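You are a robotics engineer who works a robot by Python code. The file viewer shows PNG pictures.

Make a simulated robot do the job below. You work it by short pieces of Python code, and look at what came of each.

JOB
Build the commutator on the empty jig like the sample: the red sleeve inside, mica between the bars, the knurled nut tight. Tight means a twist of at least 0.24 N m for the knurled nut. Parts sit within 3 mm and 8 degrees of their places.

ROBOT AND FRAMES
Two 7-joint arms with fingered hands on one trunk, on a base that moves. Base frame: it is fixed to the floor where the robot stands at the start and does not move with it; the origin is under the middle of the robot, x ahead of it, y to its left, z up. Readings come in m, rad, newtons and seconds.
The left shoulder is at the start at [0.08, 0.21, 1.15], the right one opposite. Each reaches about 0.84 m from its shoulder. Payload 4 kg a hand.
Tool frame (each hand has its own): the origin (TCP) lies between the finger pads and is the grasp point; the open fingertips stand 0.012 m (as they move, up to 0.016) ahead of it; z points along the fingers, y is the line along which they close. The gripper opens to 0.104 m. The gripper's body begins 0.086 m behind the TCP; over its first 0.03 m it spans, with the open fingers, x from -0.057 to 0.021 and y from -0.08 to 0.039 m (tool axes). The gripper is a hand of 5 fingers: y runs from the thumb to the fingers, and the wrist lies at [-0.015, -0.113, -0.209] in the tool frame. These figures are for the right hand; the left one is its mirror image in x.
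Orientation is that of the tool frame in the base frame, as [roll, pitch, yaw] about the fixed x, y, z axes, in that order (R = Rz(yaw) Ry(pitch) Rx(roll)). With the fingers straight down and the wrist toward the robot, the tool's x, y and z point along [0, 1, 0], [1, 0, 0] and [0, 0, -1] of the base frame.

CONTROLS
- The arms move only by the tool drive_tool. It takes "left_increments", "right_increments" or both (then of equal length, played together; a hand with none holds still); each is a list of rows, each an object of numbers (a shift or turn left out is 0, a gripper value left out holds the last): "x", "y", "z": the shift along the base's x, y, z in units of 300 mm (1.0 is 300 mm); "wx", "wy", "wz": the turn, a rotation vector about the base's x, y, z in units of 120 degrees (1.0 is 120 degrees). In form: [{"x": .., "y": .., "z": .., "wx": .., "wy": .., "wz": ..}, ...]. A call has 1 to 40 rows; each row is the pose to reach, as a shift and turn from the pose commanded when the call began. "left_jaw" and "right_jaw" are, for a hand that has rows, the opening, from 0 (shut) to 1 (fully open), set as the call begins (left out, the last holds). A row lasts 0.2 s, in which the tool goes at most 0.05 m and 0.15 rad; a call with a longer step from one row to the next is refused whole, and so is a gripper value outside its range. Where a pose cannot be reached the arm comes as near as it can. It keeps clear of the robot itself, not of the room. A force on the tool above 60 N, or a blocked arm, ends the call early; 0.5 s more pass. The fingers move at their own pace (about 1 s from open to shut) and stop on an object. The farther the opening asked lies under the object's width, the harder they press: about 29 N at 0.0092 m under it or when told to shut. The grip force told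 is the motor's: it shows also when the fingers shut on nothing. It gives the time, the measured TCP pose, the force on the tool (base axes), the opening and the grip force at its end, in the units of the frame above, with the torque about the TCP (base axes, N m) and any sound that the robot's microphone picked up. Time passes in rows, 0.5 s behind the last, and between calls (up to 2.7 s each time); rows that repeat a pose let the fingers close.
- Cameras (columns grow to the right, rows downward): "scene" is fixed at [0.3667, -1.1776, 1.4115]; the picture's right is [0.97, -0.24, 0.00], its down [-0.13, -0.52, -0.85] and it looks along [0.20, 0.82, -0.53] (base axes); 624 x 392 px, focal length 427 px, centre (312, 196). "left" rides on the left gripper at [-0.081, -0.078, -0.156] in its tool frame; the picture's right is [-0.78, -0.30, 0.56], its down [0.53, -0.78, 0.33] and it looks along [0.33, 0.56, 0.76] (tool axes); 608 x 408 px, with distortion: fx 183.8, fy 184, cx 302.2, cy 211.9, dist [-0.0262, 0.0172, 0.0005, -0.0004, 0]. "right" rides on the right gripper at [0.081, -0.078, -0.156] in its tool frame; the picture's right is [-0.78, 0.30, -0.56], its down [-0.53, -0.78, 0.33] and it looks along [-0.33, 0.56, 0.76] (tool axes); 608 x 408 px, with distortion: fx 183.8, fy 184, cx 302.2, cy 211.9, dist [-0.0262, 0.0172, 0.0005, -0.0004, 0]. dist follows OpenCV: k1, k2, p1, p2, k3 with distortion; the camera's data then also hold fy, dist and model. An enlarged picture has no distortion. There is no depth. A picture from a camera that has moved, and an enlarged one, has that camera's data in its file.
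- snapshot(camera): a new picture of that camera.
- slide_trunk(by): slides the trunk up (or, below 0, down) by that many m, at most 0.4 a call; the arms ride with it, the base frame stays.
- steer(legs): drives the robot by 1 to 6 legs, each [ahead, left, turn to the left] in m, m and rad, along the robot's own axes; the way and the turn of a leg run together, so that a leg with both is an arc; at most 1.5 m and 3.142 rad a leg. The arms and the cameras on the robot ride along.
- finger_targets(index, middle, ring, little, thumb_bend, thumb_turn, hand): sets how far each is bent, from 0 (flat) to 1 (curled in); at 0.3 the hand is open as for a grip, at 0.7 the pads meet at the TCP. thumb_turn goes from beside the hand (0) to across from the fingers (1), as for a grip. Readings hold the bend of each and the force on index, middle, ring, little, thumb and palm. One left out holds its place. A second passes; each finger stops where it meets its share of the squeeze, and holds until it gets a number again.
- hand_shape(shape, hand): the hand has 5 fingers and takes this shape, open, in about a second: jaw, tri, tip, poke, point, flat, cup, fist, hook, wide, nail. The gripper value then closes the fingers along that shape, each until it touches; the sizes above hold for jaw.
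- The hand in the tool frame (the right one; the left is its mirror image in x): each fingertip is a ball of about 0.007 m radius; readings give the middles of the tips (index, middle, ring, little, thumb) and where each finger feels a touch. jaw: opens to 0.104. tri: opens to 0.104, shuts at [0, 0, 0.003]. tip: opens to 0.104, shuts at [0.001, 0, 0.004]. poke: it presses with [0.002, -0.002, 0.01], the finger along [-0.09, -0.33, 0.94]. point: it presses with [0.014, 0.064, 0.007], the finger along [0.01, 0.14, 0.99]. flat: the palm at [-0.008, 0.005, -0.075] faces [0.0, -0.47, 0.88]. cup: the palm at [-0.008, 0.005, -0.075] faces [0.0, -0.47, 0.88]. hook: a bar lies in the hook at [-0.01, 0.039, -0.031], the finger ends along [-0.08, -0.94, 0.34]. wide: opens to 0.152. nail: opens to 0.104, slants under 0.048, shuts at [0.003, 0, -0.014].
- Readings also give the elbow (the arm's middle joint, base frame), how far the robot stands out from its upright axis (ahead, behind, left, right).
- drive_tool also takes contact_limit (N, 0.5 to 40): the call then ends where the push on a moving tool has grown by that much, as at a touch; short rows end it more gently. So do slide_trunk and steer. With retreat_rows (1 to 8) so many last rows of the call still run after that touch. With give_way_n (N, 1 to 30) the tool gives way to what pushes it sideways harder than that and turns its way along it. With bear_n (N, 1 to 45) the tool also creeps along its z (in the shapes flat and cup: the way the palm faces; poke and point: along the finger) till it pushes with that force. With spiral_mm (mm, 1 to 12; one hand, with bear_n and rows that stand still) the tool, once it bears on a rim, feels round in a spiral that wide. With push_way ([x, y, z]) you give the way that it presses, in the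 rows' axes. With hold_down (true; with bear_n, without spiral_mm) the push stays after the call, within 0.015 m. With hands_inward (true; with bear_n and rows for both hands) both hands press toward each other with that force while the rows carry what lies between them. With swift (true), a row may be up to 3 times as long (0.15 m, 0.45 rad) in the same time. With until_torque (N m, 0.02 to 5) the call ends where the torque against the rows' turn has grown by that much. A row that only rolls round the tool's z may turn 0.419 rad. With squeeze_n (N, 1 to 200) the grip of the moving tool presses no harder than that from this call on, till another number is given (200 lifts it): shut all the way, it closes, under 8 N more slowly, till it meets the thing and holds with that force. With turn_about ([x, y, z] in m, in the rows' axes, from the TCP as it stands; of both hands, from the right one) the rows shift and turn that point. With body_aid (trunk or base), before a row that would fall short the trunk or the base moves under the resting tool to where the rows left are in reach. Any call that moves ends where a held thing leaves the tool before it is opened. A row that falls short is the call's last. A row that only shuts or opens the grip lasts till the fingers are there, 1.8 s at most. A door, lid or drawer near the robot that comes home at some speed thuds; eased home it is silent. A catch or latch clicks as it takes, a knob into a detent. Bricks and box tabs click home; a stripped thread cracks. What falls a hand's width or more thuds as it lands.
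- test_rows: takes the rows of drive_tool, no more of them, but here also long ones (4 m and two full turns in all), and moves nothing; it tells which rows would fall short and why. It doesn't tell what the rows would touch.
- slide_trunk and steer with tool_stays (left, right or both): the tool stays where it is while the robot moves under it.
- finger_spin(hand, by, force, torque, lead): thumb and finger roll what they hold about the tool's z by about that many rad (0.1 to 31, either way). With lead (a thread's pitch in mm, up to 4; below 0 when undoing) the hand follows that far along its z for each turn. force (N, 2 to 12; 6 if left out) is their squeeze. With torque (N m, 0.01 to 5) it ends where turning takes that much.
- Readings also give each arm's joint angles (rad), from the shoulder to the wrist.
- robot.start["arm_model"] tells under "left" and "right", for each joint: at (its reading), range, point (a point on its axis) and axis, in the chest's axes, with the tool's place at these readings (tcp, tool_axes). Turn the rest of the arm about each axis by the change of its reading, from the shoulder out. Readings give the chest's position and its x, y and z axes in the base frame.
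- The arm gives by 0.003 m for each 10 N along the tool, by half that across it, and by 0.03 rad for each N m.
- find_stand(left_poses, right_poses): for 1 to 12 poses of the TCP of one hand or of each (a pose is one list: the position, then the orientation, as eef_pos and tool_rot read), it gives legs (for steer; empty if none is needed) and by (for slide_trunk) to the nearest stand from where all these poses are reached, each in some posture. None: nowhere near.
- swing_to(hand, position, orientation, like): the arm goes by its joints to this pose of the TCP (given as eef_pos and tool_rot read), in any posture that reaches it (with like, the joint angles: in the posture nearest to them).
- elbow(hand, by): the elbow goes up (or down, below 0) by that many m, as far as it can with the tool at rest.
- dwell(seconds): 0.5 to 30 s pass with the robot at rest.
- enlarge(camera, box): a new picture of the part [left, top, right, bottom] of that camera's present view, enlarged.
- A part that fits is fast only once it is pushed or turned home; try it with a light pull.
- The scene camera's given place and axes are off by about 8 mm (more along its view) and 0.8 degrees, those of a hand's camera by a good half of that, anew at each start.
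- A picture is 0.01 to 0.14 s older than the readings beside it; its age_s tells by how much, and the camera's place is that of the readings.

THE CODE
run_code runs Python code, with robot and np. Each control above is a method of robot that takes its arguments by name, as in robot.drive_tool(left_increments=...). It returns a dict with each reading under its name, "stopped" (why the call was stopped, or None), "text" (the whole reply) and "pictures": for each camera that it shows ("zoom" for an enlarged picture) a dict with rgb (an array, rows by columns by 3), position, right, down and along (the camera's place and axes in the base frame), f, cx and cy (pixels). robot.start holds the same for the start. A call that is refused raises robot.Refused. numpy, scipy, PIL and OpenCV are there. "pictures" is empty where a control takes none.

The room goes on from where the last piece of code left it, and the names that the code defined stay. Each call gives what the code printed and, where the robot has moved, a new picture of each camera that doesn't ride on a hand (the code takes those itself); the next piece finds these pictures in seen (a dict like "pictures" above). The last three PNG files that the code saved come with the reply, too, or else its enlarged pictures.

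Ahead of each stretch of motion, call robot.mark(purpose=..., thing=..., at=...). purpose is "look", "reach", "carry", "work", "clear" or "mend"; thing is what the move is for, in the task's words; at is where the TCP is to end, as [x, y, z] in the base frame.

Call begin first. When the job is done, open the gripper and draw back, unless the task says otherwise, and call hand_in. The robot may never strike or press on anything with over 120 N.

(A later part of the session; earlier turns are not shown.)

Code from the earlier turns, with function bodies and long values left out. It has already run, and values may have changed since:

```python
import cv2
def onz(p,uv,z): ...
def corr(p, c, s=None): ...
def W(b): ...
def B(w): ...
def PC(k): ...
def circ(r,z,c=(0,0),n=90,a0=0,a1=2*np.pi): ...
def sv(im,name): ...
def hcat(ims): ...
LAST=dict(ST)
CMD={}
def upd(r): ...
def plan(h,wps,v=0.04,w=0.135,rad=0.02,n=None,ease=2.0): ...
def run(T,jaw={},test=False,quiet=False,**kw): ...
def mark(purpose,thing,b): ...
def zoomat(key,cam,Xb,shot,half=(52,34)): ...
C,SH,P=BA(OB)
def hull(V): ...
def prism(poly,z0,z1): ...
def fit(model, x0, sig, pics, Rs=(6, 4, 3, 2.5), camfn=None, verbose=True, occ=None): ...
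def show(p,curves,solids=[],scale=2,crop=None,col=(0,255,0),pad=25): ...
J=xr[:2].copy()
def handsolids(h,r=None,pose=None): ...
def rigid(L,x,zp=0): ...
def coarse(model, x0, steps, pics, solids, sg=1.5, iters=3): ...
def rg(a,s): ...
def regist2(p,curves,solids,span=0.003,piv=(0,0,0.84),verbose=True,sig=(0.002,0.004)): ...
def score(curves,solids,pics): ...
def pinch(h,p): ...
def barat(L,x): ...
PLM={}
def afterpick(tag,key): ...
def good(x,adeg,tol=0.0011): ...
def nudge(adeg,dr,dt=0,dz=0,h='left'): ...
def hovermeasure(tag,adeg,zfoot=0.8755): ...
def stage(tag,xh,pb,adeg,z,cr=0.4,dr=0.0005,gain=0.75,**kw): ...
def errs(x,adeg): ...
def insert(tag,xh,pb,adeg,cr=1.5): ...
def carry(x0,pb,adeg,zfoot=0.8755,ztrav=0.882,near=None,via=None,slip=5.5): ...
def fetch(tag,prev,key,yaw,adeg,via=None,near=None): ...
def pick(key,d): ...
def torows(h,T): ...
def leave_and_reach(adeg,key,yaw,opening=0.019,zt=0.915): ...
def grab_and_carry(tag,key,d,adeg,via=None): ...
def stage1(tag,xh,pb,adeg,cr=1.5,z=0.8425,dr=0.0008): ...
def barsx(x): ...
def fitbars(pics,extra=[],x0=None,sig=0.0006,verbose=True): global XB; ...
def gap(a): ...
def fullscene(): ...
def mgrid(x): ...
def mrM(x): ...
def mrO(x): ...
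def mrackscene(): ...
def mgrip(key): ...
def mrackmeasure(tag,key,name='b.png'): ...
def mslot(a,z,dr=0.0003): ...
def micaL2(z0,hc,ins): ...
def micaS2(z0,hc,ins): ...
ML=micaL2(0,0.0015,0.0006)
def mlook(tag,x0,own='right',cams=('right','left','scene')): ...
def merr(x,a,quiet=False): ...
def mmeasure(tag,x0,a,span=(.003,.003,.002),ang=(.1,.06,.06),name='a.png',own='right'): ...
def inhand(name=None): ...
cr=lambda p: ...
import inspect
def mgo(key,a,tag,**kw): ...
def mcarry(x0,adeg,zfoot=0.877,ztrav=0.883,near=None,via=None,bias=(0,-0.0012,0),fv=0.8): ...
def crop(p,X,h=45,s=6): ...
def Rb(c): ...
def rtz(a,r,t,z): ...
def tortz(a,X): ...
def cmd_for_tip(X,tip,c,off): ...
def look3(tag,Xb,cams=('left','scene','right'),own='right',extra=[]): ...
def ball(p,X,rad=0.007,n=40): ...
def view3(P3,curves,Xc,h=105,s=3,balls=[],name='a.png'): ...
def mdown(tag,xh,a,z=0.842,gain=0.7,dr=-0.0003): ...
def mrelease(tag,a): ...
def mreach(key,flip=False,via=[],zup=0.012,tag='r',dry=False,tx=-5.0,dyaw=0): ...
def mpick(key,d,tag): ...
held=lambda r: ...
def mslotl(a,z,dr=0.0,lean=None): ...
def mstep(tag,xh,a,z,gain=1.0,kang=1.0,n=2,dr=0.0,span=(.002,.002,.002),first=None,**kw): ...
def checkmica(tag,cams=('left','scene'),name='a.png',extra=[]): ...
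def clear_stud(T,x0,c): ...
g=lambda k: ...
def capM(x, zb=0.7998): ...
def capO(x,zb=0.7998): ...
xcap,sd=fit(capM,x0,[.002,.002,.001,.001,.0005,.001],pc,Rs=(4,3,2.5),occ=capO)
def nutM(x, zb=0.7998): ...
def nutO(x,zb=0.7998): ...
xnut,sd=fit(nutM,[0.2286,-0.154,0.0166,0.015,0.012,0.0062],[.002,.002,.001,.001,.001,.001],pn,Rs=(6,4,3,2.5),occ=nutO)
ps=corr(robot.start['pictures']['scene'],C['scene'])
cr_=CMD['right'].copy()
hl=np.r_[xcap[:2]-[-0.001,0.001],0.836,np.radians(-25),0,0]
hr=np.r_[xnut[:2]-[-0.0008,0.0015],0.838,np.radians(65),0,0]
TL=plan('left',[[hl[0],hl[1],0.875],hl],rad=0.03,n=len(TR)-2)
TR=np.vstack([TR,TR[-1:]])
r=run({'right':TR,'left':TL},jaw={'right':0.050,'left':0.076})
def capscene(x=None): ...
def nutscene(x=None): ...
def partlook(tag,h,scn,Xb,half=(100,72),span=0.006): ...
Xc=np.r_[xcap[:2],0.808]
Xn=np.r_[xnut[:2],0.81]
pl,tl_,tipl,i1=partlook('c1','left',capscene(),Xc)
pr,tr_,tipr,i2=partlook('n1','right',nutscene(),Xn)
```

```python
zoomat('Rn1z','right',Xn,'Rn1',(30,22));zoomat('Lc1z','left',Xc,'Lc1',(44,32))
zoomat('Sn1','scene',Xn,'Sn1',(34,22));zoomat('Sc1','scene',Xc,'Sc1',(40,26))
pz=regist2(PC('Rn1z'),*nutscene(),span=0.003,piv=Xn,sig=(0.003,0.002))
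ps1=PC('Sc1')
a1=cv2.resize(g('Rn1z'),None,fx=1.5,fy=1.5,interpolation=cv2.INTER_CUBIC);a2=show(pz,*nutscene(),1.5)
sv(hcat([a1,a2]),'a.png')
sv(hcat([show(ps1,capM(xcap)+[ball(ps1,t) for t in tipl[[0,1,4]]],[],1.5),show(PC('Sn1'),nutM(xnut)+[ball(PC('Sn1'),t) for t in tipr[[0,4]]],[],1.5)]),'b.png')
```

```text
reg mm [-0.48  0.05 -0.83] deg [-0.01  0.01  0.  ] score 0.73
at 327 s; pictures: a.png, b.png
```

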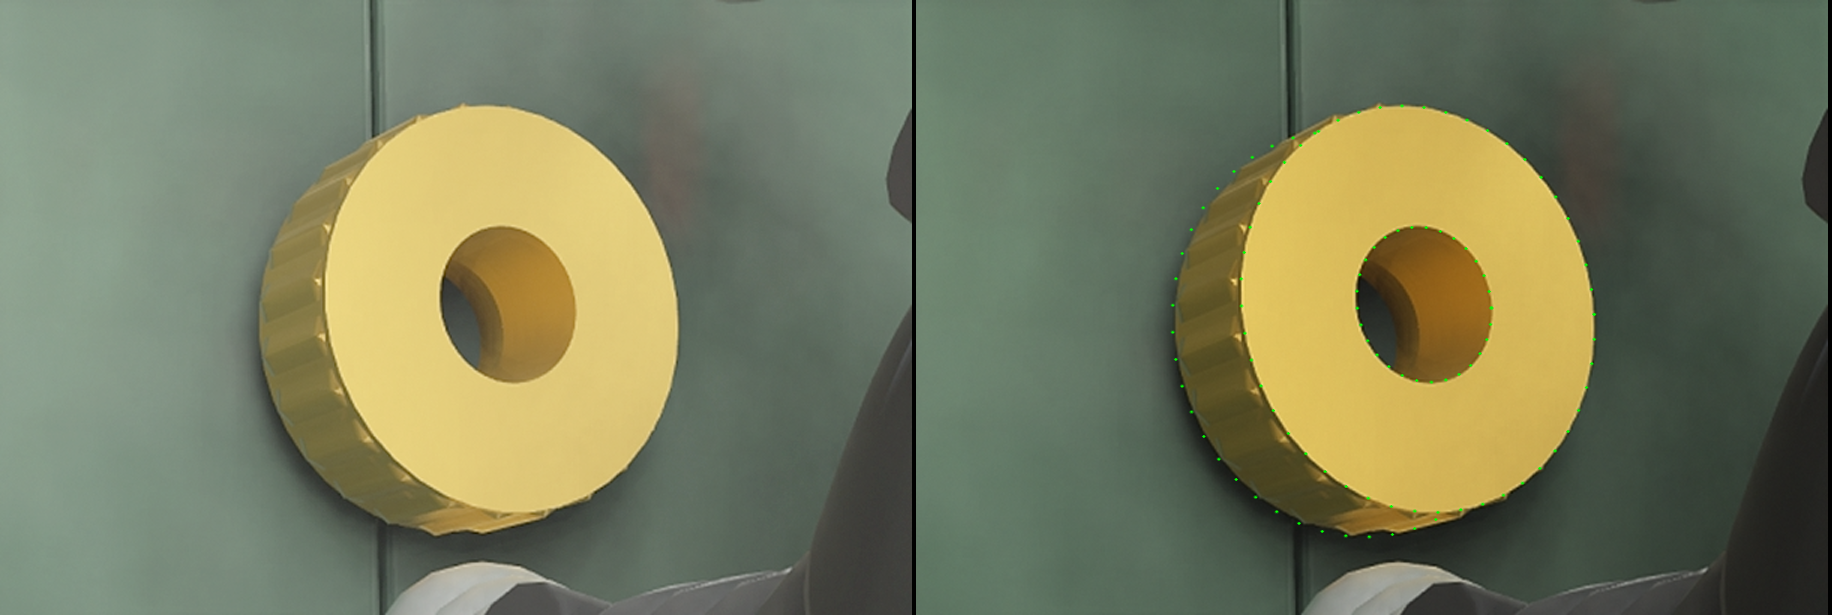

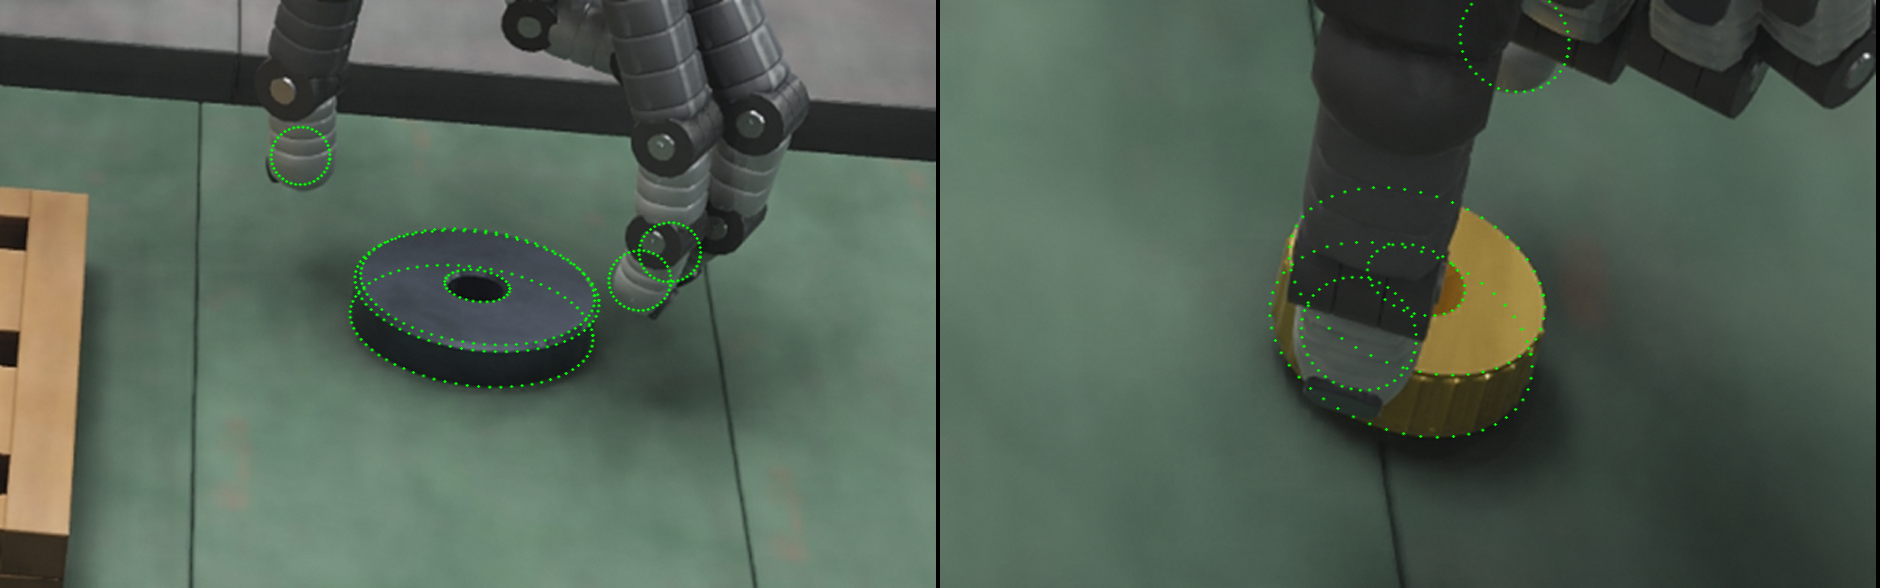

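```python
cl=CMD['left'].copy();cr_=CMD['right'].copy()
dl=np.r_[xcap[:2],0.8137]+Rb(cl)@[0.0005,-0.0003,0]-tl_
tr2=pinch('right',pz)-Rb(cr_)@np.array([0.0005,0,0.0038]);trm=(tr_+tr2)/2
dr_=np.r_[xnut[:2],0.8126]+Rb(cr_)@[0,0.0006,0]-trm;print(dl,dr_)
dl[:2]*=0.8;dr_[:2]*=0.7
def steps(c,d,fs=((1,0.45),(1,0.85),(1,1),(1,1))):
    return np.array([c+np.r_[d[:2]*a,d[2]*b,0,0,0] for a,b in fs])
r=run({'left':steps(cl,dl),'right':steps(cr_,dr_)},contact_limit=3)
pl,tl_,tipl,i1=partlook('c2','left',capscene(),Xc,half=(70,50),span=0.004);pr,tr_,tipr,i2=partlook('n2','right',nutscene(),Xn,half=(60,44),span=0.004)
print('left tips in cap',((tipl[[0,1,4]]-np.r_[xcap[:2],0.7998])@Rb(cl)*[1,1,-1]*1000).round(1).tolist())
print('right tips in nut',((tipr[[0,4]]-np.r_[xnut[:2],0.8147-0.016])@Rb(cr_)*[1,1,-1]*1000).round(1).tolist())
sv(hcat([i1,i2]),'a.png')
```

```text
[ 0.003   0.0007 -0.0227] [ 0.0007  0.0011 -0.0248]
t=329.1 left: at [0.1672 0.3127 0.8129] yaw -25.1 | meas-cmd mm [-2.2  1.1 -0.4] rot deg [ 0.09 -0.06  0.07] | F [-0.1  0.4  0.3] T [-0.02  0.02 -0.01] open 0.0764 grip 0.1 ff [0.1, 0.0, 0.0, 0.0, 0.0, 0.0] stopped None
    {"left joints allow a turn about the tool's z of": [1.222, -2.793], "right joints allow a turn about the tool's z of": [0.524, -0.349]}
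t=329.1 right: at [ 0.2284 -0.1528  0.8149] yaw 64.9 | meas-cmd mm [-1.4  2.1  1.7] rot deg [0.26 0.06 0.05] | F [-0.  -0.4  0.7] T [-0.01  0.02 -0.01] open 0.0484 grip 0.0 ff [0.0, 0.1, 0.0, 0.0, 0.0, 0.0] stopped None
    {"left joints allow a turn about the tool's z of": [1.222, -2.793], "right joints allow a turn about the tool's z of": [0.524, -0.349]}
  reg mm [-1.49 -0.61  0.72] deg [-0.   -0.02  0.  ] score 0.74
  left tcp [0.1655 0.3123 0.8128] tcp-cmd [-3.9  0.7 -0.4]
  reg mm [-0.66 -0.8  -0.4 ] deg [0.01 0.02 0.  ] score 0.83
  right tcp [ 0.2296 -0.1538  0.8135] tcp-cmd [-0.3  1.1  0.3]
left tips in cap [[-9.3, 44.3, 8.8], [8.0, 45.2, 8.9], [-0.3, -46.1, 9.8]]
right tips in nut [[-0.9, 32.1, 11.3], [-0.5, -32.2, 12.1]]
at 329 s; pictures: scene, a.png
```

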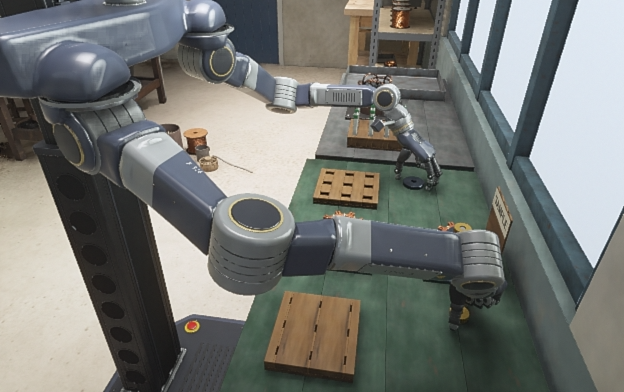

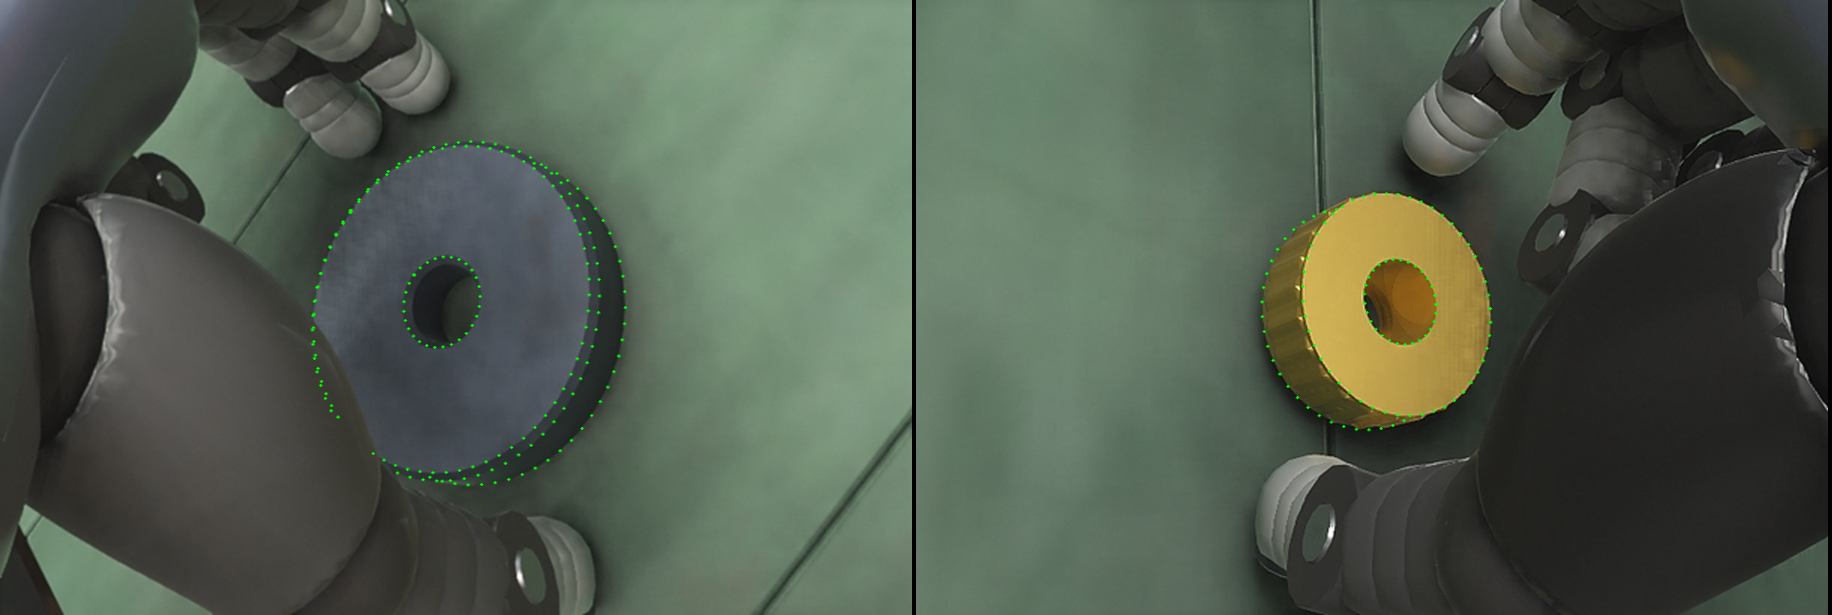

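```python
r=run({'left':CMD['left'][None],'right':CMD['right'][None]},jaw={'left':0.052,'right':0.0288},squeeze_n=6)
print(r['left_fingertips'],r['right_fingertips'])
pl,tl_,tipl,i1=partlook('c3','left',capscene(),Xc,half=(70,50),span=0.004);pr,tr_,tipr,i2=partlook('n3','right',nutscene(),Xn,half=(60,44),span=0.004)
print('left tips in cap',((tipl[[0,1,4]]-np.r_[xcap[:2],0.7998])@Rb(cl)*[1,1,-1]*1000).round(1).tolist())
print('right tips in nut',((tipr[[0,4]]-np.r_[xnut[:2],0.8147-0.016])@Rb(cr_)*[1,1,-1]*1000).round(1).tolist())
sv(hcat([i1,i2]),'a.png')
```

```text
t=330.8 left: at [0.1673 0.3129 0.8129] yaw -25.1 | meas-cmd mm [-2.   1.3 -0.4] rot deg [ 0.03 -0.06  0.07] | F [ 0.  -0.5  0. ] T [ 0.02 -0.01 -0.03] open 0.0525 grip 3.4 ff [1.9, 2.2, 0.0, 0.0, 4.0, 0.0] stopped None
    {'left_mean force': [-0.2, 0.11, -0.14], 'left_touch': [[-0.0071, 0.0289, 0.0044], [0.007, 0.0291, 0.0037], None, None, [0.0002, -0.0279, 0.0023]], 'right_mean force': [-0.2, -0.04, 0.2], 'right_touch': [[-0.0002, 0.0156, 0.0036], None, None, None, [0.0012, -0.0168, 0.0041]], "left joints allow a turn about the tool's z of": [1.222, -2.793], "right joints allow a turn about the tool's z of": [0.524, -0.349]}
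t=330.8 right: at [ 0.2285 -0.1528  0.8152] yaw 64.9 | meas-cmd mm [-1.3  2.1  2. ] rot deg [0.15 0.06 0.06] | F [-0.3 -0.2 -0.4] T [ 0.04 -0.04 -0.02] open 0.0276 grip 1.2 ff [1.6, 0.0, 0.0, 0.0, 1.7, 0.0] stopped None
    {'left_mean force': [-0.2, 0.11, -0.14], 'left_touch': [[-0.0071, 0.0289, 0.0044], [0.007, 0.0291, 0.0037], None, None, [0.0002, -0.0279, 0.0023]], 'right_mean force': [-0.2, -0.04, 0.2], 'right_touch': [[-0.0002, 0.0156, 0.0036], None, None, None, [0.0012, -0.0168, 0.0041]], "left joints allow a turn about the tool's z of": [1.222, -2.793], "right joints allow a turn about the tool's z of": [0.524, -0.349]}
[[-0.0092, 0.034, 0.0038], [0.0086, 0.0339, 0.0034], [0.0248, -0.0078, -0.0632], [0.0365, -0.0078, -0.0683], [-0.0007, -0.0337, 0.0033]] [[0.0006, 0.0193, 0.004], [-0.0094, -0.0048, -0.0529], [-0.0253, -0.0064, -0.0605], [-0.036, -0.0074, -0.0657], [0.0001, -0.0233, 0.0026]]
  reg mm [-2.51 -0.09  0.74] deg [ 0. -0. -0.] score 0.79
  left tcp [0.1646 0.3129 0.8129] tcp-cmd [-4.7  1.3 -0.4]
  reg mm [-0.65 -0.66 -0.41] deg [0.01 0.01 0.  ] score 0.86
  right tcp [ 0.2296 -0.1537  0.8138] tcp-cmd [-0.2  1.3  0.6]
left tips in cap [[-9.0, 32.5, 9.3], [8.8, 32.4, 9.7], [-0.5, -35.2, 9.8]]
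right tips in nut [[-0.1, 20.3, 11.1], [-0.6, -22.3, 12.5]]
at 331 s; pictures: scene, a.png
```

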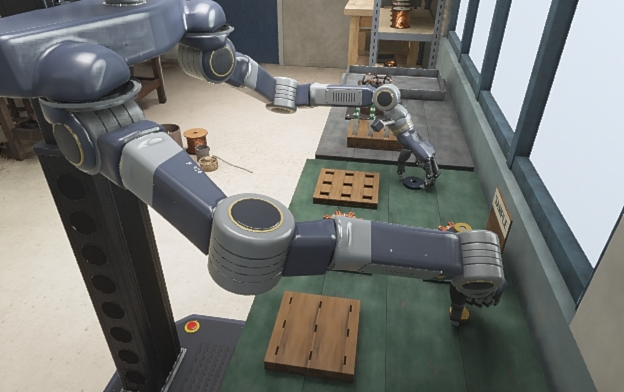

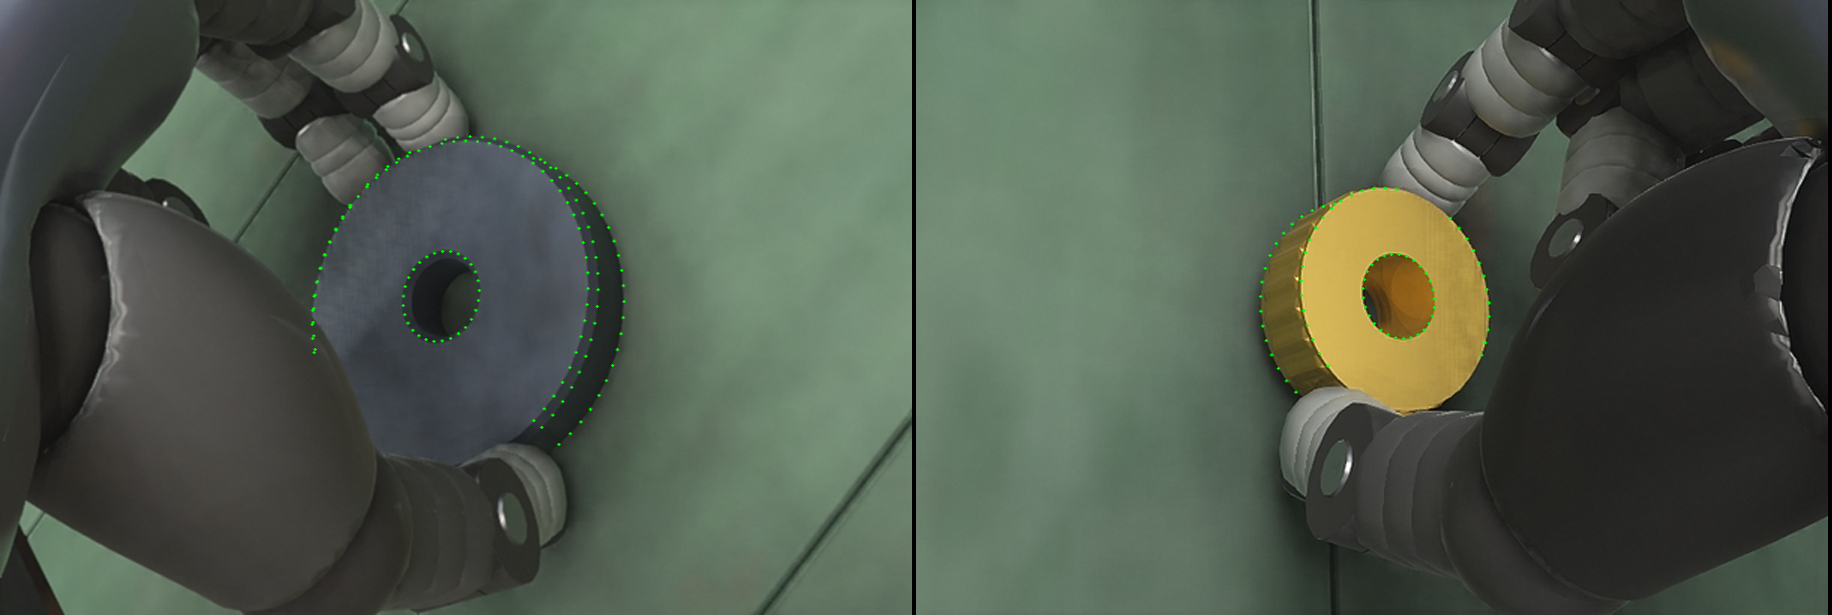

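```python
r=run({'left':CMD['left'][None],'right':CMD['right'][None]},jaw={'left':0.046,'right':0.021},squeeze_n=6)
print(r['left_fingertips'],r['right_fingertips'])
pl,tl_,tipl,i1=partlook('c4','left',capscene(),Xc,half=(70,50),span=0.004);pr,tr_,tipr,i2=partlook('n4','right',nutscene(),Xn,half=(60,44),span=0.004)
print('left tips in cap',((tipl[[0,1,4]]-np.r_[xcap[:2],0.7998])@Rb(cl)*[1,1,-1]*1000).round(1).tolist())
print('right tips in nut',((tipr[[0,4]]-np.r_[xnut[:2],0.8147-0.016])@Rb(cr_)*[1,1,-1]*1000).round(1).tolist())
sv(hcat([i1,i2]),'a.png')
```

```text
t=331.5 left: at [0.1672 0.3129 0.8128] yaw -25.1 | meas-cmd mm [-2.1  1.2 -0.5] rot deg [ 0.09 -0.06  0.07] | F [ 0.2 -0.4 -0.4] T [ 0.04 -0.   -0.04] open 0.0521 grip 6.1 ff [2.4, 3.1, 0.0, 0.0, 5.4, 0.1] stopped None
    {'left_mean force': [0.52, 0.34, -0.16], 'left_touch': [[-0.0072, 0.0291, 0.0045], [0.0073, 0.0293, 0.0039], None, None, [-0.0005, -0.0274, 0.0029]], 'right_mean force': [0.05, 0.0, 0.21], 'right_touch': [[-0.0001, 0.0152, 0.0038], None, None, None, [0.0011, -0.0173, 0.0026]], "left joints allow a turn about the tool's z of": [1.222, -2.793], "right joints allow a turn about the tool's z of": [0.524, -0.349]}
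t=331.5 right: at [ 0.2285 -0.1529  0.8149] yaw 64.9 | meas-cmd mm [-1.4  2.   1.7] rot deg [0.26 0.06 0.05] | F [ 1.1 -0.2 -0.5] T [ 0.02 -0.01  0.03] open 0.0287 grip 6.0 ff [5.2, 0.1, 0.0, 0.1, 5.2, 0.0] stopped None
    {'left_mean force': [0.52, 0.34, -0.16], 'left_touch': [[-0.0072, 0.0291, 0.0045], [0.0073, 0.0293, 0.0039], None, None, [-0.0005, -0.0274, 0.0029]], 'right_mean force': [0.05, 0.0, 0.21], 'right_touch': [[-0.0001, 0.0152, 0.0038], None, None, None, [0.0011, -0.0173, 0.0026]], "left joints allow a turn about the tool's z of": [1.222, -2.793], "right joints allow a turn about the tool's z of": [0.524, -0.349]}
[[-0.0092, 0.034, 0.0038], [0.0086, 0.0339, 0.0034], [0.0248, -0.0052, -0.0653], [0.0368, -0.0061, -0.07], [-0.0007, -0.0337, 0.0033]] [[0.001, 0.0203, 0.0045], [-0.009, -0.0038, -0.0551], [-0.0252, -0.0053, -0.0622], [-0.0357, -0.0072, -0.0686], [0.0004, -0.0238, 0.003]]
  reg mm [-2.47 -0.08  0.87] deg [ 0.   -0.01 -0.  ] score 0.78
  left tcp [0.1645 0.313  0.8129] tcp-cmd [-4.8  1.3 -0.4]
  reg mm [-0.92 -0.64 -0.3 ] deg [0.01 0.02 0.  ] score 0.85
  right tcp [ 0.2294 -0.1538  0.8137] tcp-cmd [-0.5  1.1  0.5]
left tips in cap [[-9.0, 32.4, 9.3], [8.8, 32.3, 9.7], [-0.5, -35.3, 9.8]]
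right tips in nut [[0.4, 21.0, 10.5], [-0.2, -23.1, 12.0]]
at 332 s; pictures: scene, a.png
```

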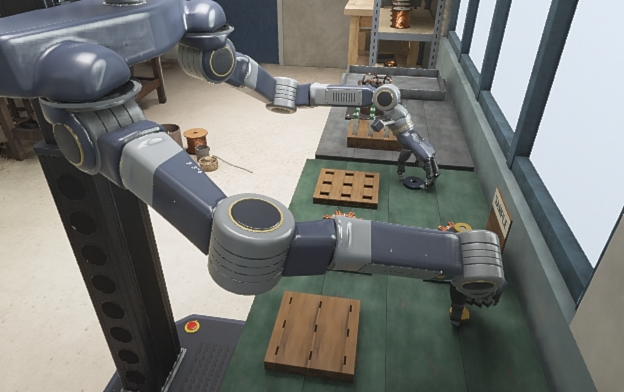

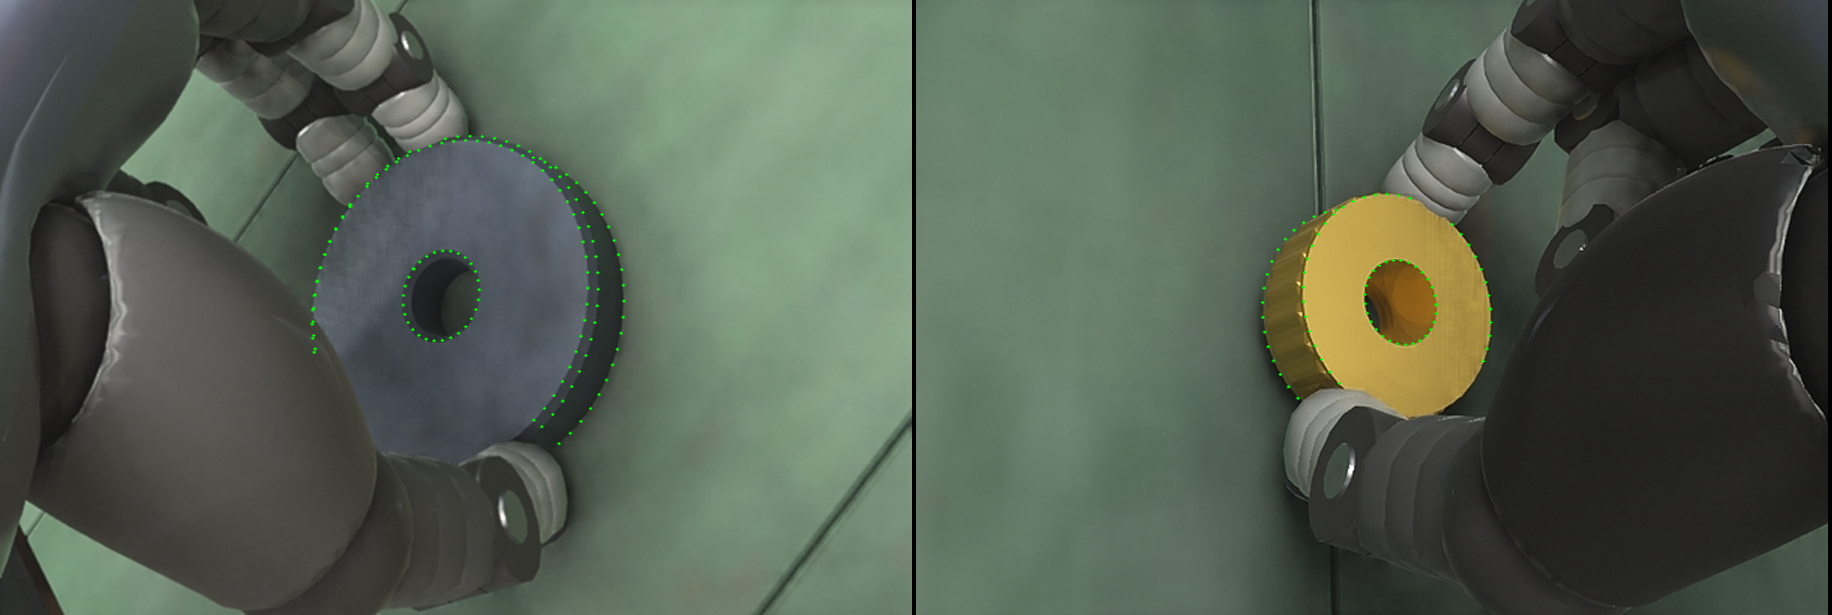

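```python
cl=CMD['left'].copy();cr_=CMD['right'].copy()
CAPT=(np.r_[xcap[:2],0.7998]-tl_)@Rb(cl);print('cap bottom centre in tool',CAPT)
NUTT=(np.r_[xnut[:2],0.8147-0.016]-tr_)@Rb(cr_);print('nut bottom centre in tool',NUTT)
el=cl.copy();el[:3]=np.r_[J,0.8945]-Rb(cl)@CAPT-[-0.0015,0.0018,0.0003]
er=np.array([0.075,-0.15,0.905,np.radians(55),0,0])
TL=plan('left',[[*cl[:2],0.845],[0.11,0.21,0.905],[el[0]+0.012,el[1]+0.022,el[2]+0.01],el],v=0.03,rad=[0.02,0.05,0.02])
s=cl.copy();s[2]+=0.005;TL=np.vstack([s[None],TL,TL[-1:]])
TR=plan('right',[[*cr_[:2],0.85],er],rad=0.03,n=len(TL)-5);s=cr_.copy();s[2]+=0.004;TR=np.vstack([s[None],TR])
print(TL.round(3));tr=run({'right':TR,'left':TL},test=True);print(tr)
if tr==['every row is in reach']:
    mark('carry','cap ring',el-[0,0,0.023,0,0,0])
    r=run({'right':TR,'left':TL})
```

```text
cap bottom centre in tool [-0.0002  0.0016  0.0131]
nut bottom centre in tool [ 0.0006 -0.0007  0.015 ]
[[ 0.169  0.312  0.818 -0.436  0.     0.   ]
 [ 0.169  0.312  0.827 -0.436  0.     0.   ]
 [ 0.163  0.3    0.851 -0.436  0.     0.   ]
 [ 0.15   0.279  0.864 -0.436  0.     0.   ]
 [ 0.137  0.257  0.877 -0.436  0.     0.   ]
 [ 0.125  0.235  0.89  -0.436  0.     0.   ]
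 [ 0.112  0.212  0.899 -0.436  0.     0.   ]
 [ 0.098  0.187  0.905 -0.436  0.     0.   ]
 [ 0.085  0.162  0.908 -0.436  0.     0.   ]
 [ 0.072  0.137  0.91  -0.436  0.     0.   ]
 [ 0.059  0.112  0.911 -0.436  0.     0.   ]
 [ 0.046  0.087  0.913 -0.436  0.     0.   ]
 [ 0.033  0.062  0.915 -0.436  0.     0.   ]
 [ 0.02   0.037  0.916 -0.436  0.     0.   ]
 [ 0.007  0.012  0.913 -0.436  0.     0.   ]
 [ 0.     0.     0.907 -0.436  0.     0.   ]
 [ 0.     0.     0.907 -0.436  0.     0.   ]]
['every row is in reach']
t=336.1 right: at [ 0.0743 -0.1489  0.9062] yaw 55.1 | meas-cmd mm [-0.7  1.1  1.2] rot deg [ 0.15 -0.06 -0.15] | F [ 0.5 -0.2  0.1] T [-0.   -0.02  0.02] open 0.0287 grip 6.0 ff [5.1, 0.0, 0.1, 0.0, 5.1, 0.1] stopped None
    {'left_touch': [[-0.0068, 0.0275, 0.0034], [0.0071, 0.0286, 0.0037], None, None, [-0.0019, -0.0277, 0.0025]], 'right_touch': [[-0.0008, 0.0143, 0.0043], None, None, None, [0.0007, -0.0172, 0.0024]], "left joints allow a turn about the tool's z of": [3.665, -2.094], "right joints allow a turn about the tool's z of": [0.0, -2.618]}
t=336.1 left: at [-0.002   0.0039  0.9053] yaw -25.1 | meas-cmd mm [-2.3  3.5 -2. ] rot deg [ 0.09 -0.06  0.07] | F [-1.   0.1 -1.7] T [-0.   -0.02  0.02] open 0.0515 grip 6.3 ff [3.2, 2.7, 0.1, 0.0, 5.8, 0.0] stopped None
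    {'left_touch': [[-0.0068, 0.0275, 0.0034], [0.0071, 0.0286, 0.0037], None, None, [-0.0019, -0.0277, 0.0025]], 'right_touch': [[-0.0008, 0.0143, 0.0043], None, None, None, [0.0007, -0.0172, 0.0024]], "left joints allow a turn about the tool's z of": [3.665, -2.094], "right joints allow a turn about the tool's z of": [0.0, -2.618]}
at 336 s; pictures: scene
```

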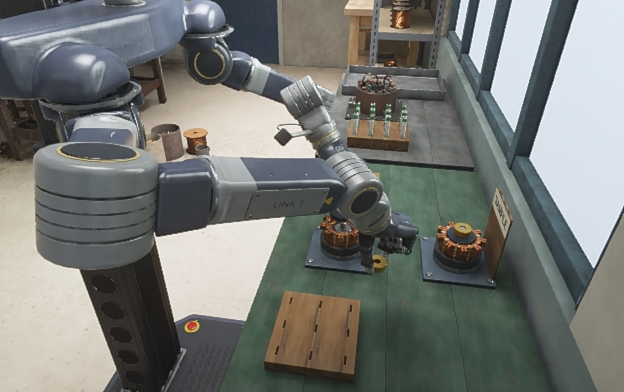

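```python
CAPL=[circ(.0277,.0118,n=70),circ(.0289,.0106,n=70),circ(.0289,.0009,n=70),circ(.0077,.0118,n=30)]
CAPS=[prism(circ(.0286,0,n=37)[:-1],0,.0106),prism(circ(.0274,0,n=37)[:-1],0,.0116)]
NUTL=[circ(.0165,.016,n=50),circ(.0169,.0047,n=50),circ(.0063,.016,n=30)]
NUTS=[prism(circ(.0166,0,n=37)[:-1],.0047,.0155)]
def allscene():
    cu,so=fullscene();return cu+[c for x in PLM.values() for c in barat(ML,x)],so
EXC=[];EXS=[]
def discmeasure(tag,L,S,x0,cams,zp,span=0.004,name='a.png',hs=('left','right'),half=None):
    cu,so=allscene();cu=cu+EXC;so=so+EXS+[s for h in hs for s in handsolids(h)];sb=so+[hull(c) for c in rigid(S,x0,zp)];pics=[]
    for cm in cams:
        k=cm[0].upper()+tag;zoomat(k,cm,[0,0,0.5*(x0[2]+0.865)],k,half or ((52,34) if cm=='scene' else (72,52)))
        p=regist2(PC(k),cu,sb,span=0.006,piv=(0,0,0.87),verbose=False);s=score(cu,sb,[p]);print('  reg',k,(p['reg'][:3]*1000).round(1),round(s,2),end=';')
        if s>0.45:pics.append(p)
    print()
    at=lambda L,x:rigid(L,x,zp);oc=lambda x:so+[hull(c) for c in at(S,x)]
    x=coarse(lambda x:at(L,x),x0,[rg(span,span/4),rg(span,span/4),rg(span*.75,span/4),rg(.08,.04),rg(.08,.04)],pics,oc(np.array(x0)),sg=2)
    x,sd=fit(lambda x:at(L,x),x,[.001,.001,.001,.04,.04],pics,Rs=(5,4,3,2.5),occ=oc,verbose=False)
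    bot=at([np.zeros((1,3))],x)[0][0]
    print('  bottom centre - J',((bot[:2]-J)*1000).round(2),'z',round(bot[2],4),'tilt deg',np.degrees(x[3:]).round(1),'sd',(sd[:3]*1000).round(2),np.degrees(sd[3:]).round(1),'score',[round(score(at(L,x),oc(x),[p]),2) for p in pics])
    im=hcat([show(p,at(L,x)+cu,oc(x),1.5) for p in pics])
    if im.shape[1]>1950:im=cv2.resize(im,None,fx=1950/im.shape[1],fy=1950/im.shape[1],interpolation=cv2.INTER_AREA)
    if name:sv(im,name)
    return x,pics
xc_,pics=discmeasure('c5',CAPL,CAPS,np.r_[J,0.893,0,0],('left','right'),0.006)
```

```text
reg Lc5 [-1.1  1.1 -0.7] 0.66;  reg Rc5 [-0.2  0.4 -1.1] 0.69;
  bottom centre - J [-1.45  2.05] z 0.8931 tilt deg [0.1 0.1] sd [0.05 0.08 0.09] [0.2 0.2] score [np.float64(0.73), np.float64(0.75)]
at 336 s; pictures: a.png
```

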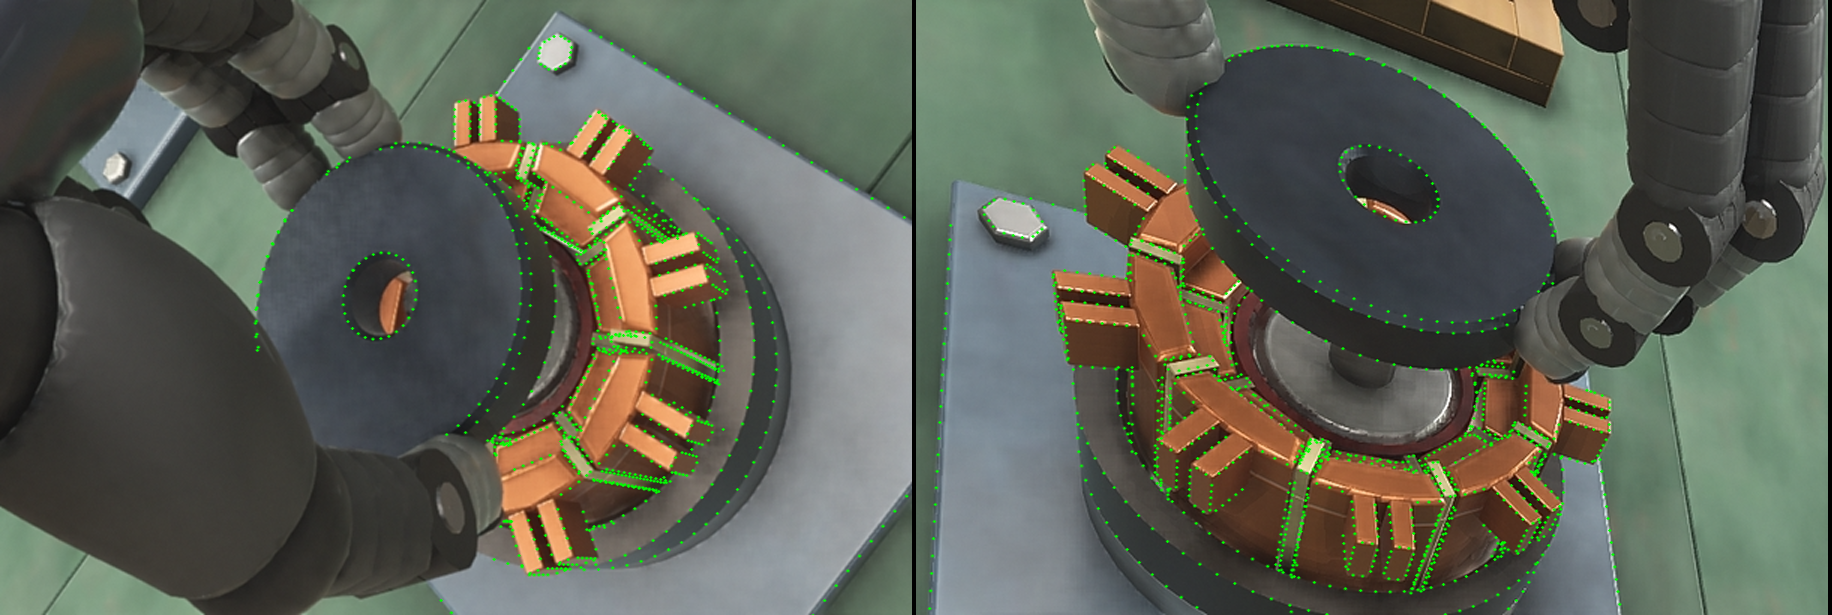

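```python
def discstep(h,x,z,gain=0.85,first=0.002,n=2,**kw):
    c=CMD[h].copy();e=c.copy();e[:2]+=gain*(J-x[:2]);e[2]+=z-x[2];m=e.copy();m[2]=c[2]-first
    return run({h:np.array([m]+[m+(e-m)*(k+1)/n for k in range(n)]+[e])},**kw)
r=discstep('left',xc_,0.880,contact_limit=2.5)
xc_,pics=discmeasure('c6',CAPL,CAPS,np.r_[J,0.880 if not r['stopped'] else 0.887,0,0],('left','right'),0.006,span=0.003)
```

```text
t=337.3 left: at [-0.0001  0.0003  0.8932] yaw -25.1 | meas-cmd mm [-1.5  1.6 -1. ] rot deg [0.09 0.   0.07] | F [-0.2  0.3 -1.8] T [ 0.02  0.01 -0.05] open 0.0516 grip 6.1 ff [2.6, 3.3, 0.0, 0.1, 5.6, 0.0] stopped None
    {'left_touch': [[-0.007, 0.0279, 0.004], [0.0074, 0.0288, 0.0039], None, None, [0.0008, -0.0281, 0.0022]], 'right_touch': [[0.0004, 0.0152, 0.0037], None, None, None, [0.0013, -0.0172, 0.0031]], "left joints allow a turn about the tool's z of": [3.665, -2.094]}
  reg Lc6 [-0.5 -0.1 -1.3] 0.65;  reg Rc6 [-0.2  0.4 -1.2] 0.68;
  bottom centre - J [-0.14 -0.16] z 0.8802 tilt deg [ 1.5 -0.3] sd [0.06 0.08 0.1 ] [0.2 0.2] score [np.float64(0.69), np.float64(0.72)]
at 337 s; pictures: scene, a.png
```

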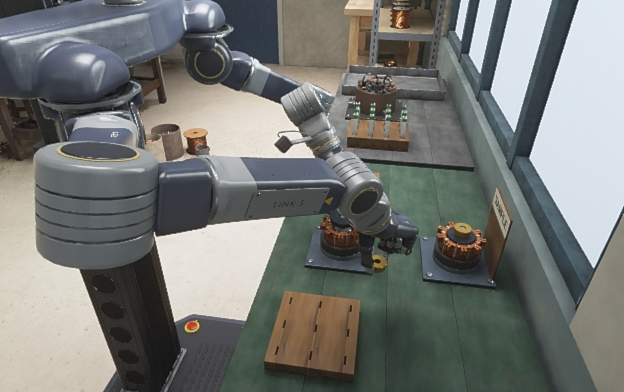

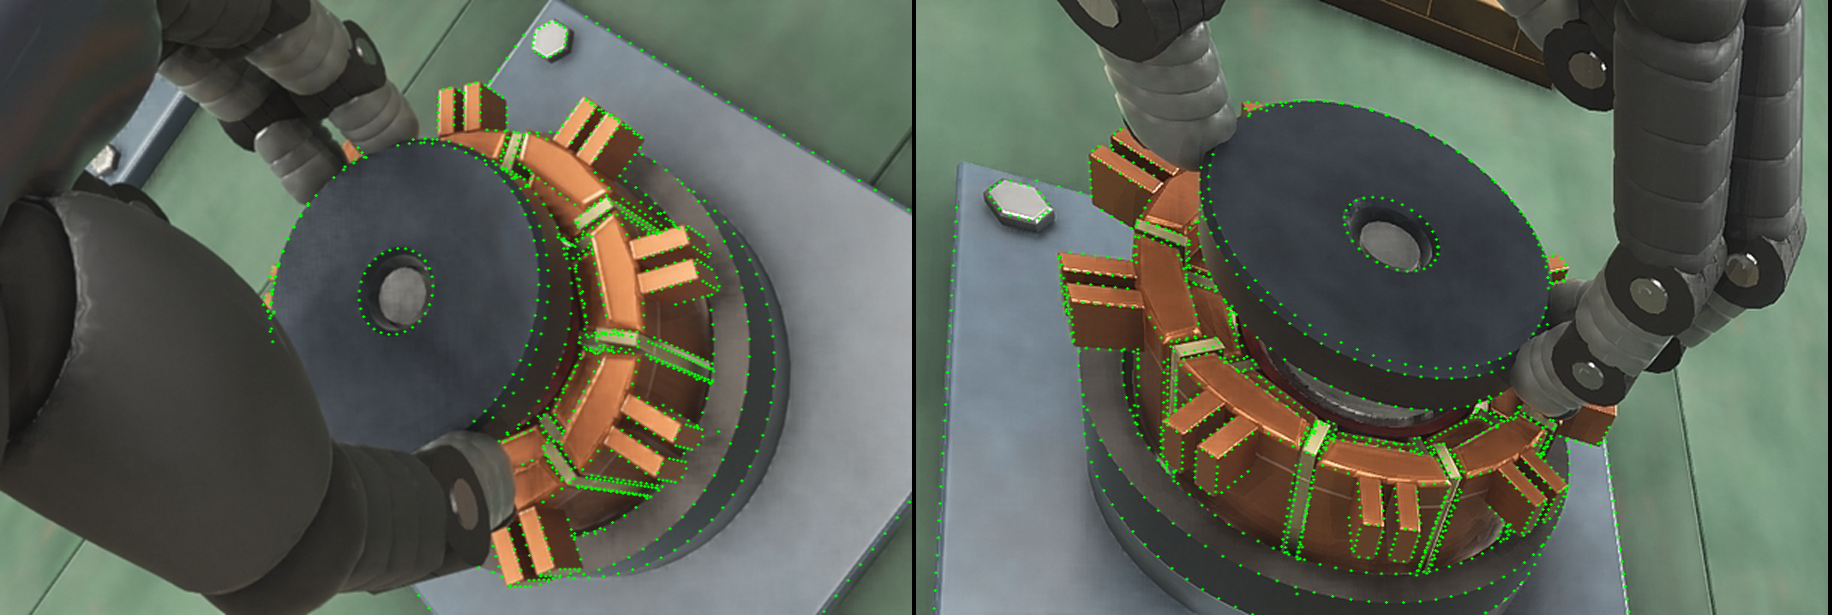

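```python
c=CMD['left'].copy();e=c.copy();e[2]+=0.8706-xc_[2]
r=run({'left':np.array([(c+e)/2,e,e])},contact_limit=2)
xc_,pics=discmeasure('c7',CAPL,CAPS,np.r_[J,0.871,0,0],('left','right'),0.006,span=0.002)
```

```text
t=338.1 left: at [-0.0013  0.0015  0.8844] yaw -25.0 | meas-cmd mm [-2.8  2.8 -0.2] rot deg [ 0.26 -0.06  0.01] | F [ 0.3 -0.5 -2.7] T [ 0.03 -0.01  0.01] open 0.0516 grip 6.1 ff [2.7, 3.4, 0.0, 0.1, 5.7, 0.1] stopped None
    {'left_touch': [[-0.008, 0.0284, 0.0035], [0.0074, 0.028, 0.0034], None, None, [0.0, -0.0277, 0.0032]], 'right_touch': [[0.0002, 0.0146, 0.0045], None, None, None, [0.0006, -0.0175, 0.0028]], "left joints allow a turn about the tool's z of": [3.665, -2.094]}
  reg Lc7 [-0.1  1.3 -1. ] 0.64;  reg Rc7 [-0.2  0.4 -1.1] 0.68;
  bottom centre - J [-0.22 -0.2 ] z 0.8706 tilt deg [ 1.6 -0.2] sd [0.06 0.08 0.11] [0.2 0.2] score [np.float64(0.66), np.float64(0.67)]
at 338 s; pictures: scene, a.png
```

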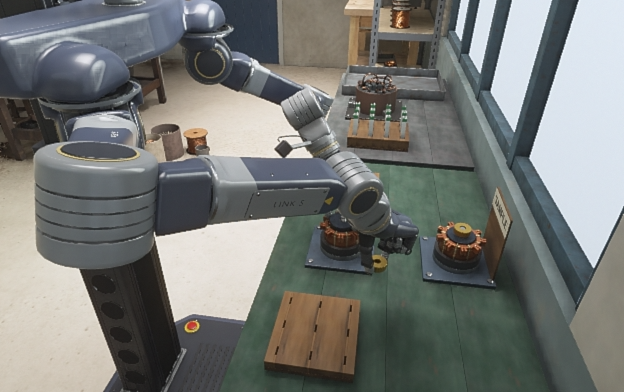

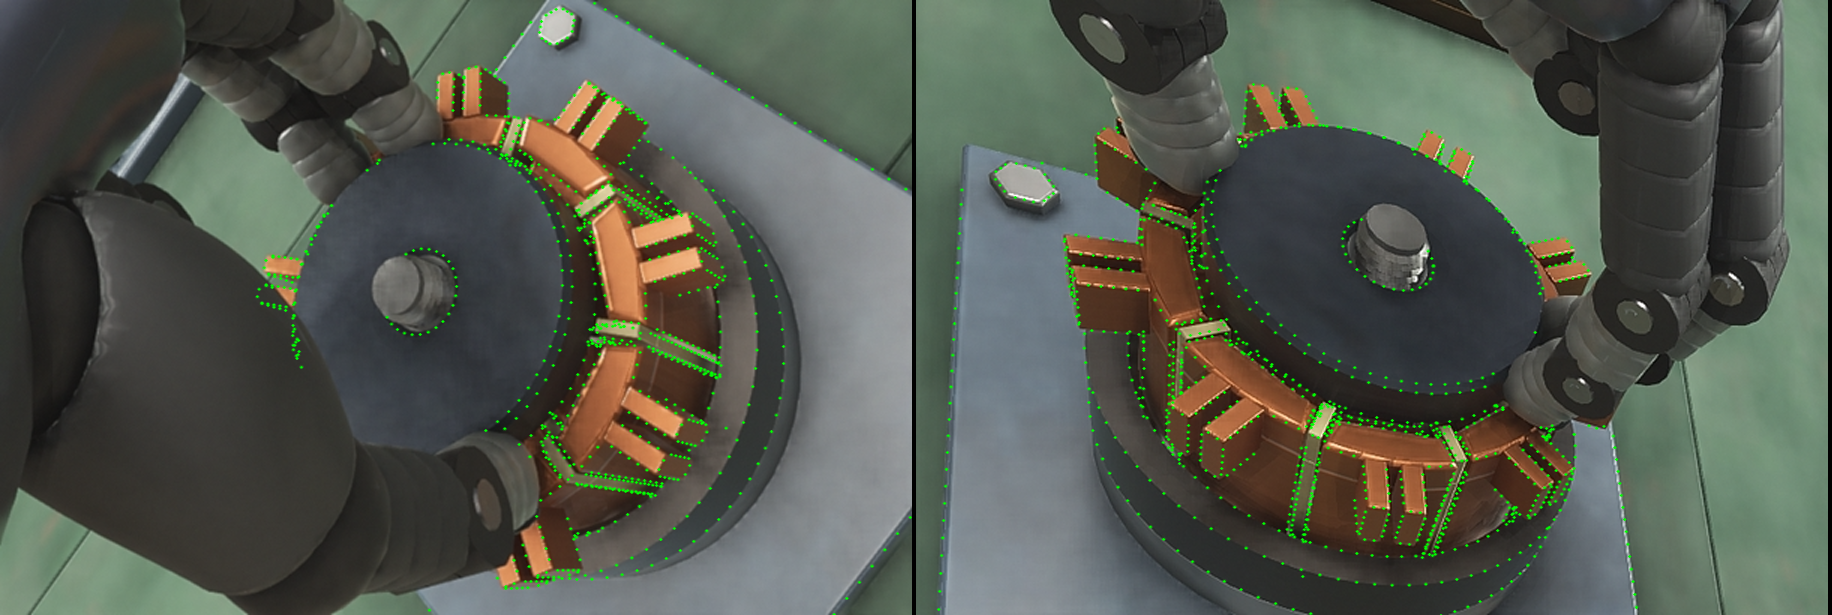

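```python
mark('clear','cap ring',CMD['left'])
r=run({'left':CMD['left'][None]},jaw={'left':0.064})
xc_,pics=discmeasure('c8',CAPL,CAPS,np.r_[J,0.8625,0,0],('left','right'),0.006,span=0.003)
```

```text
t=339.4 left: at [-0.0014  0.0011  0.8844] yaw -25.1 | meas-cmd mm [-2.8  2.4 -0.2] rot deg [ 0.21 -0.11  0.07] | F [-1.   0.   0.5] T [ 0.01  0.01 -0.02] open 0.0652 grip 0.2 ff [0.1, 0.2, 0.1, 0.0, 0.1, 0.0] stopped None
    {'left_mean force': [-0.07, 0.11, -0.39], 'right_mean force': [-0.01, -0.2, -0.78], 'right_touch': [[0.0, 0.0154, 0.0034], None, None, None, [0.0012, -0.0171, 0.0029]], "left joints allow a turn about the tool's z of": [3.665, -2.094]}
  reg Lc8 [-0.1  1.4 -1.1] 0.62;  reg Rc8 [-0.1  0.6 -1.3] 0.69;
  bottom centre - J [-0.24  0.56] z 0.863 tilt deg [ 0. -0.] sd [0.06 0.07 0.1 ] [0.2 0.2] score [np.float64(0.72), np.float64(0.74)]
at 339 s; pictures: scene, a.png
```

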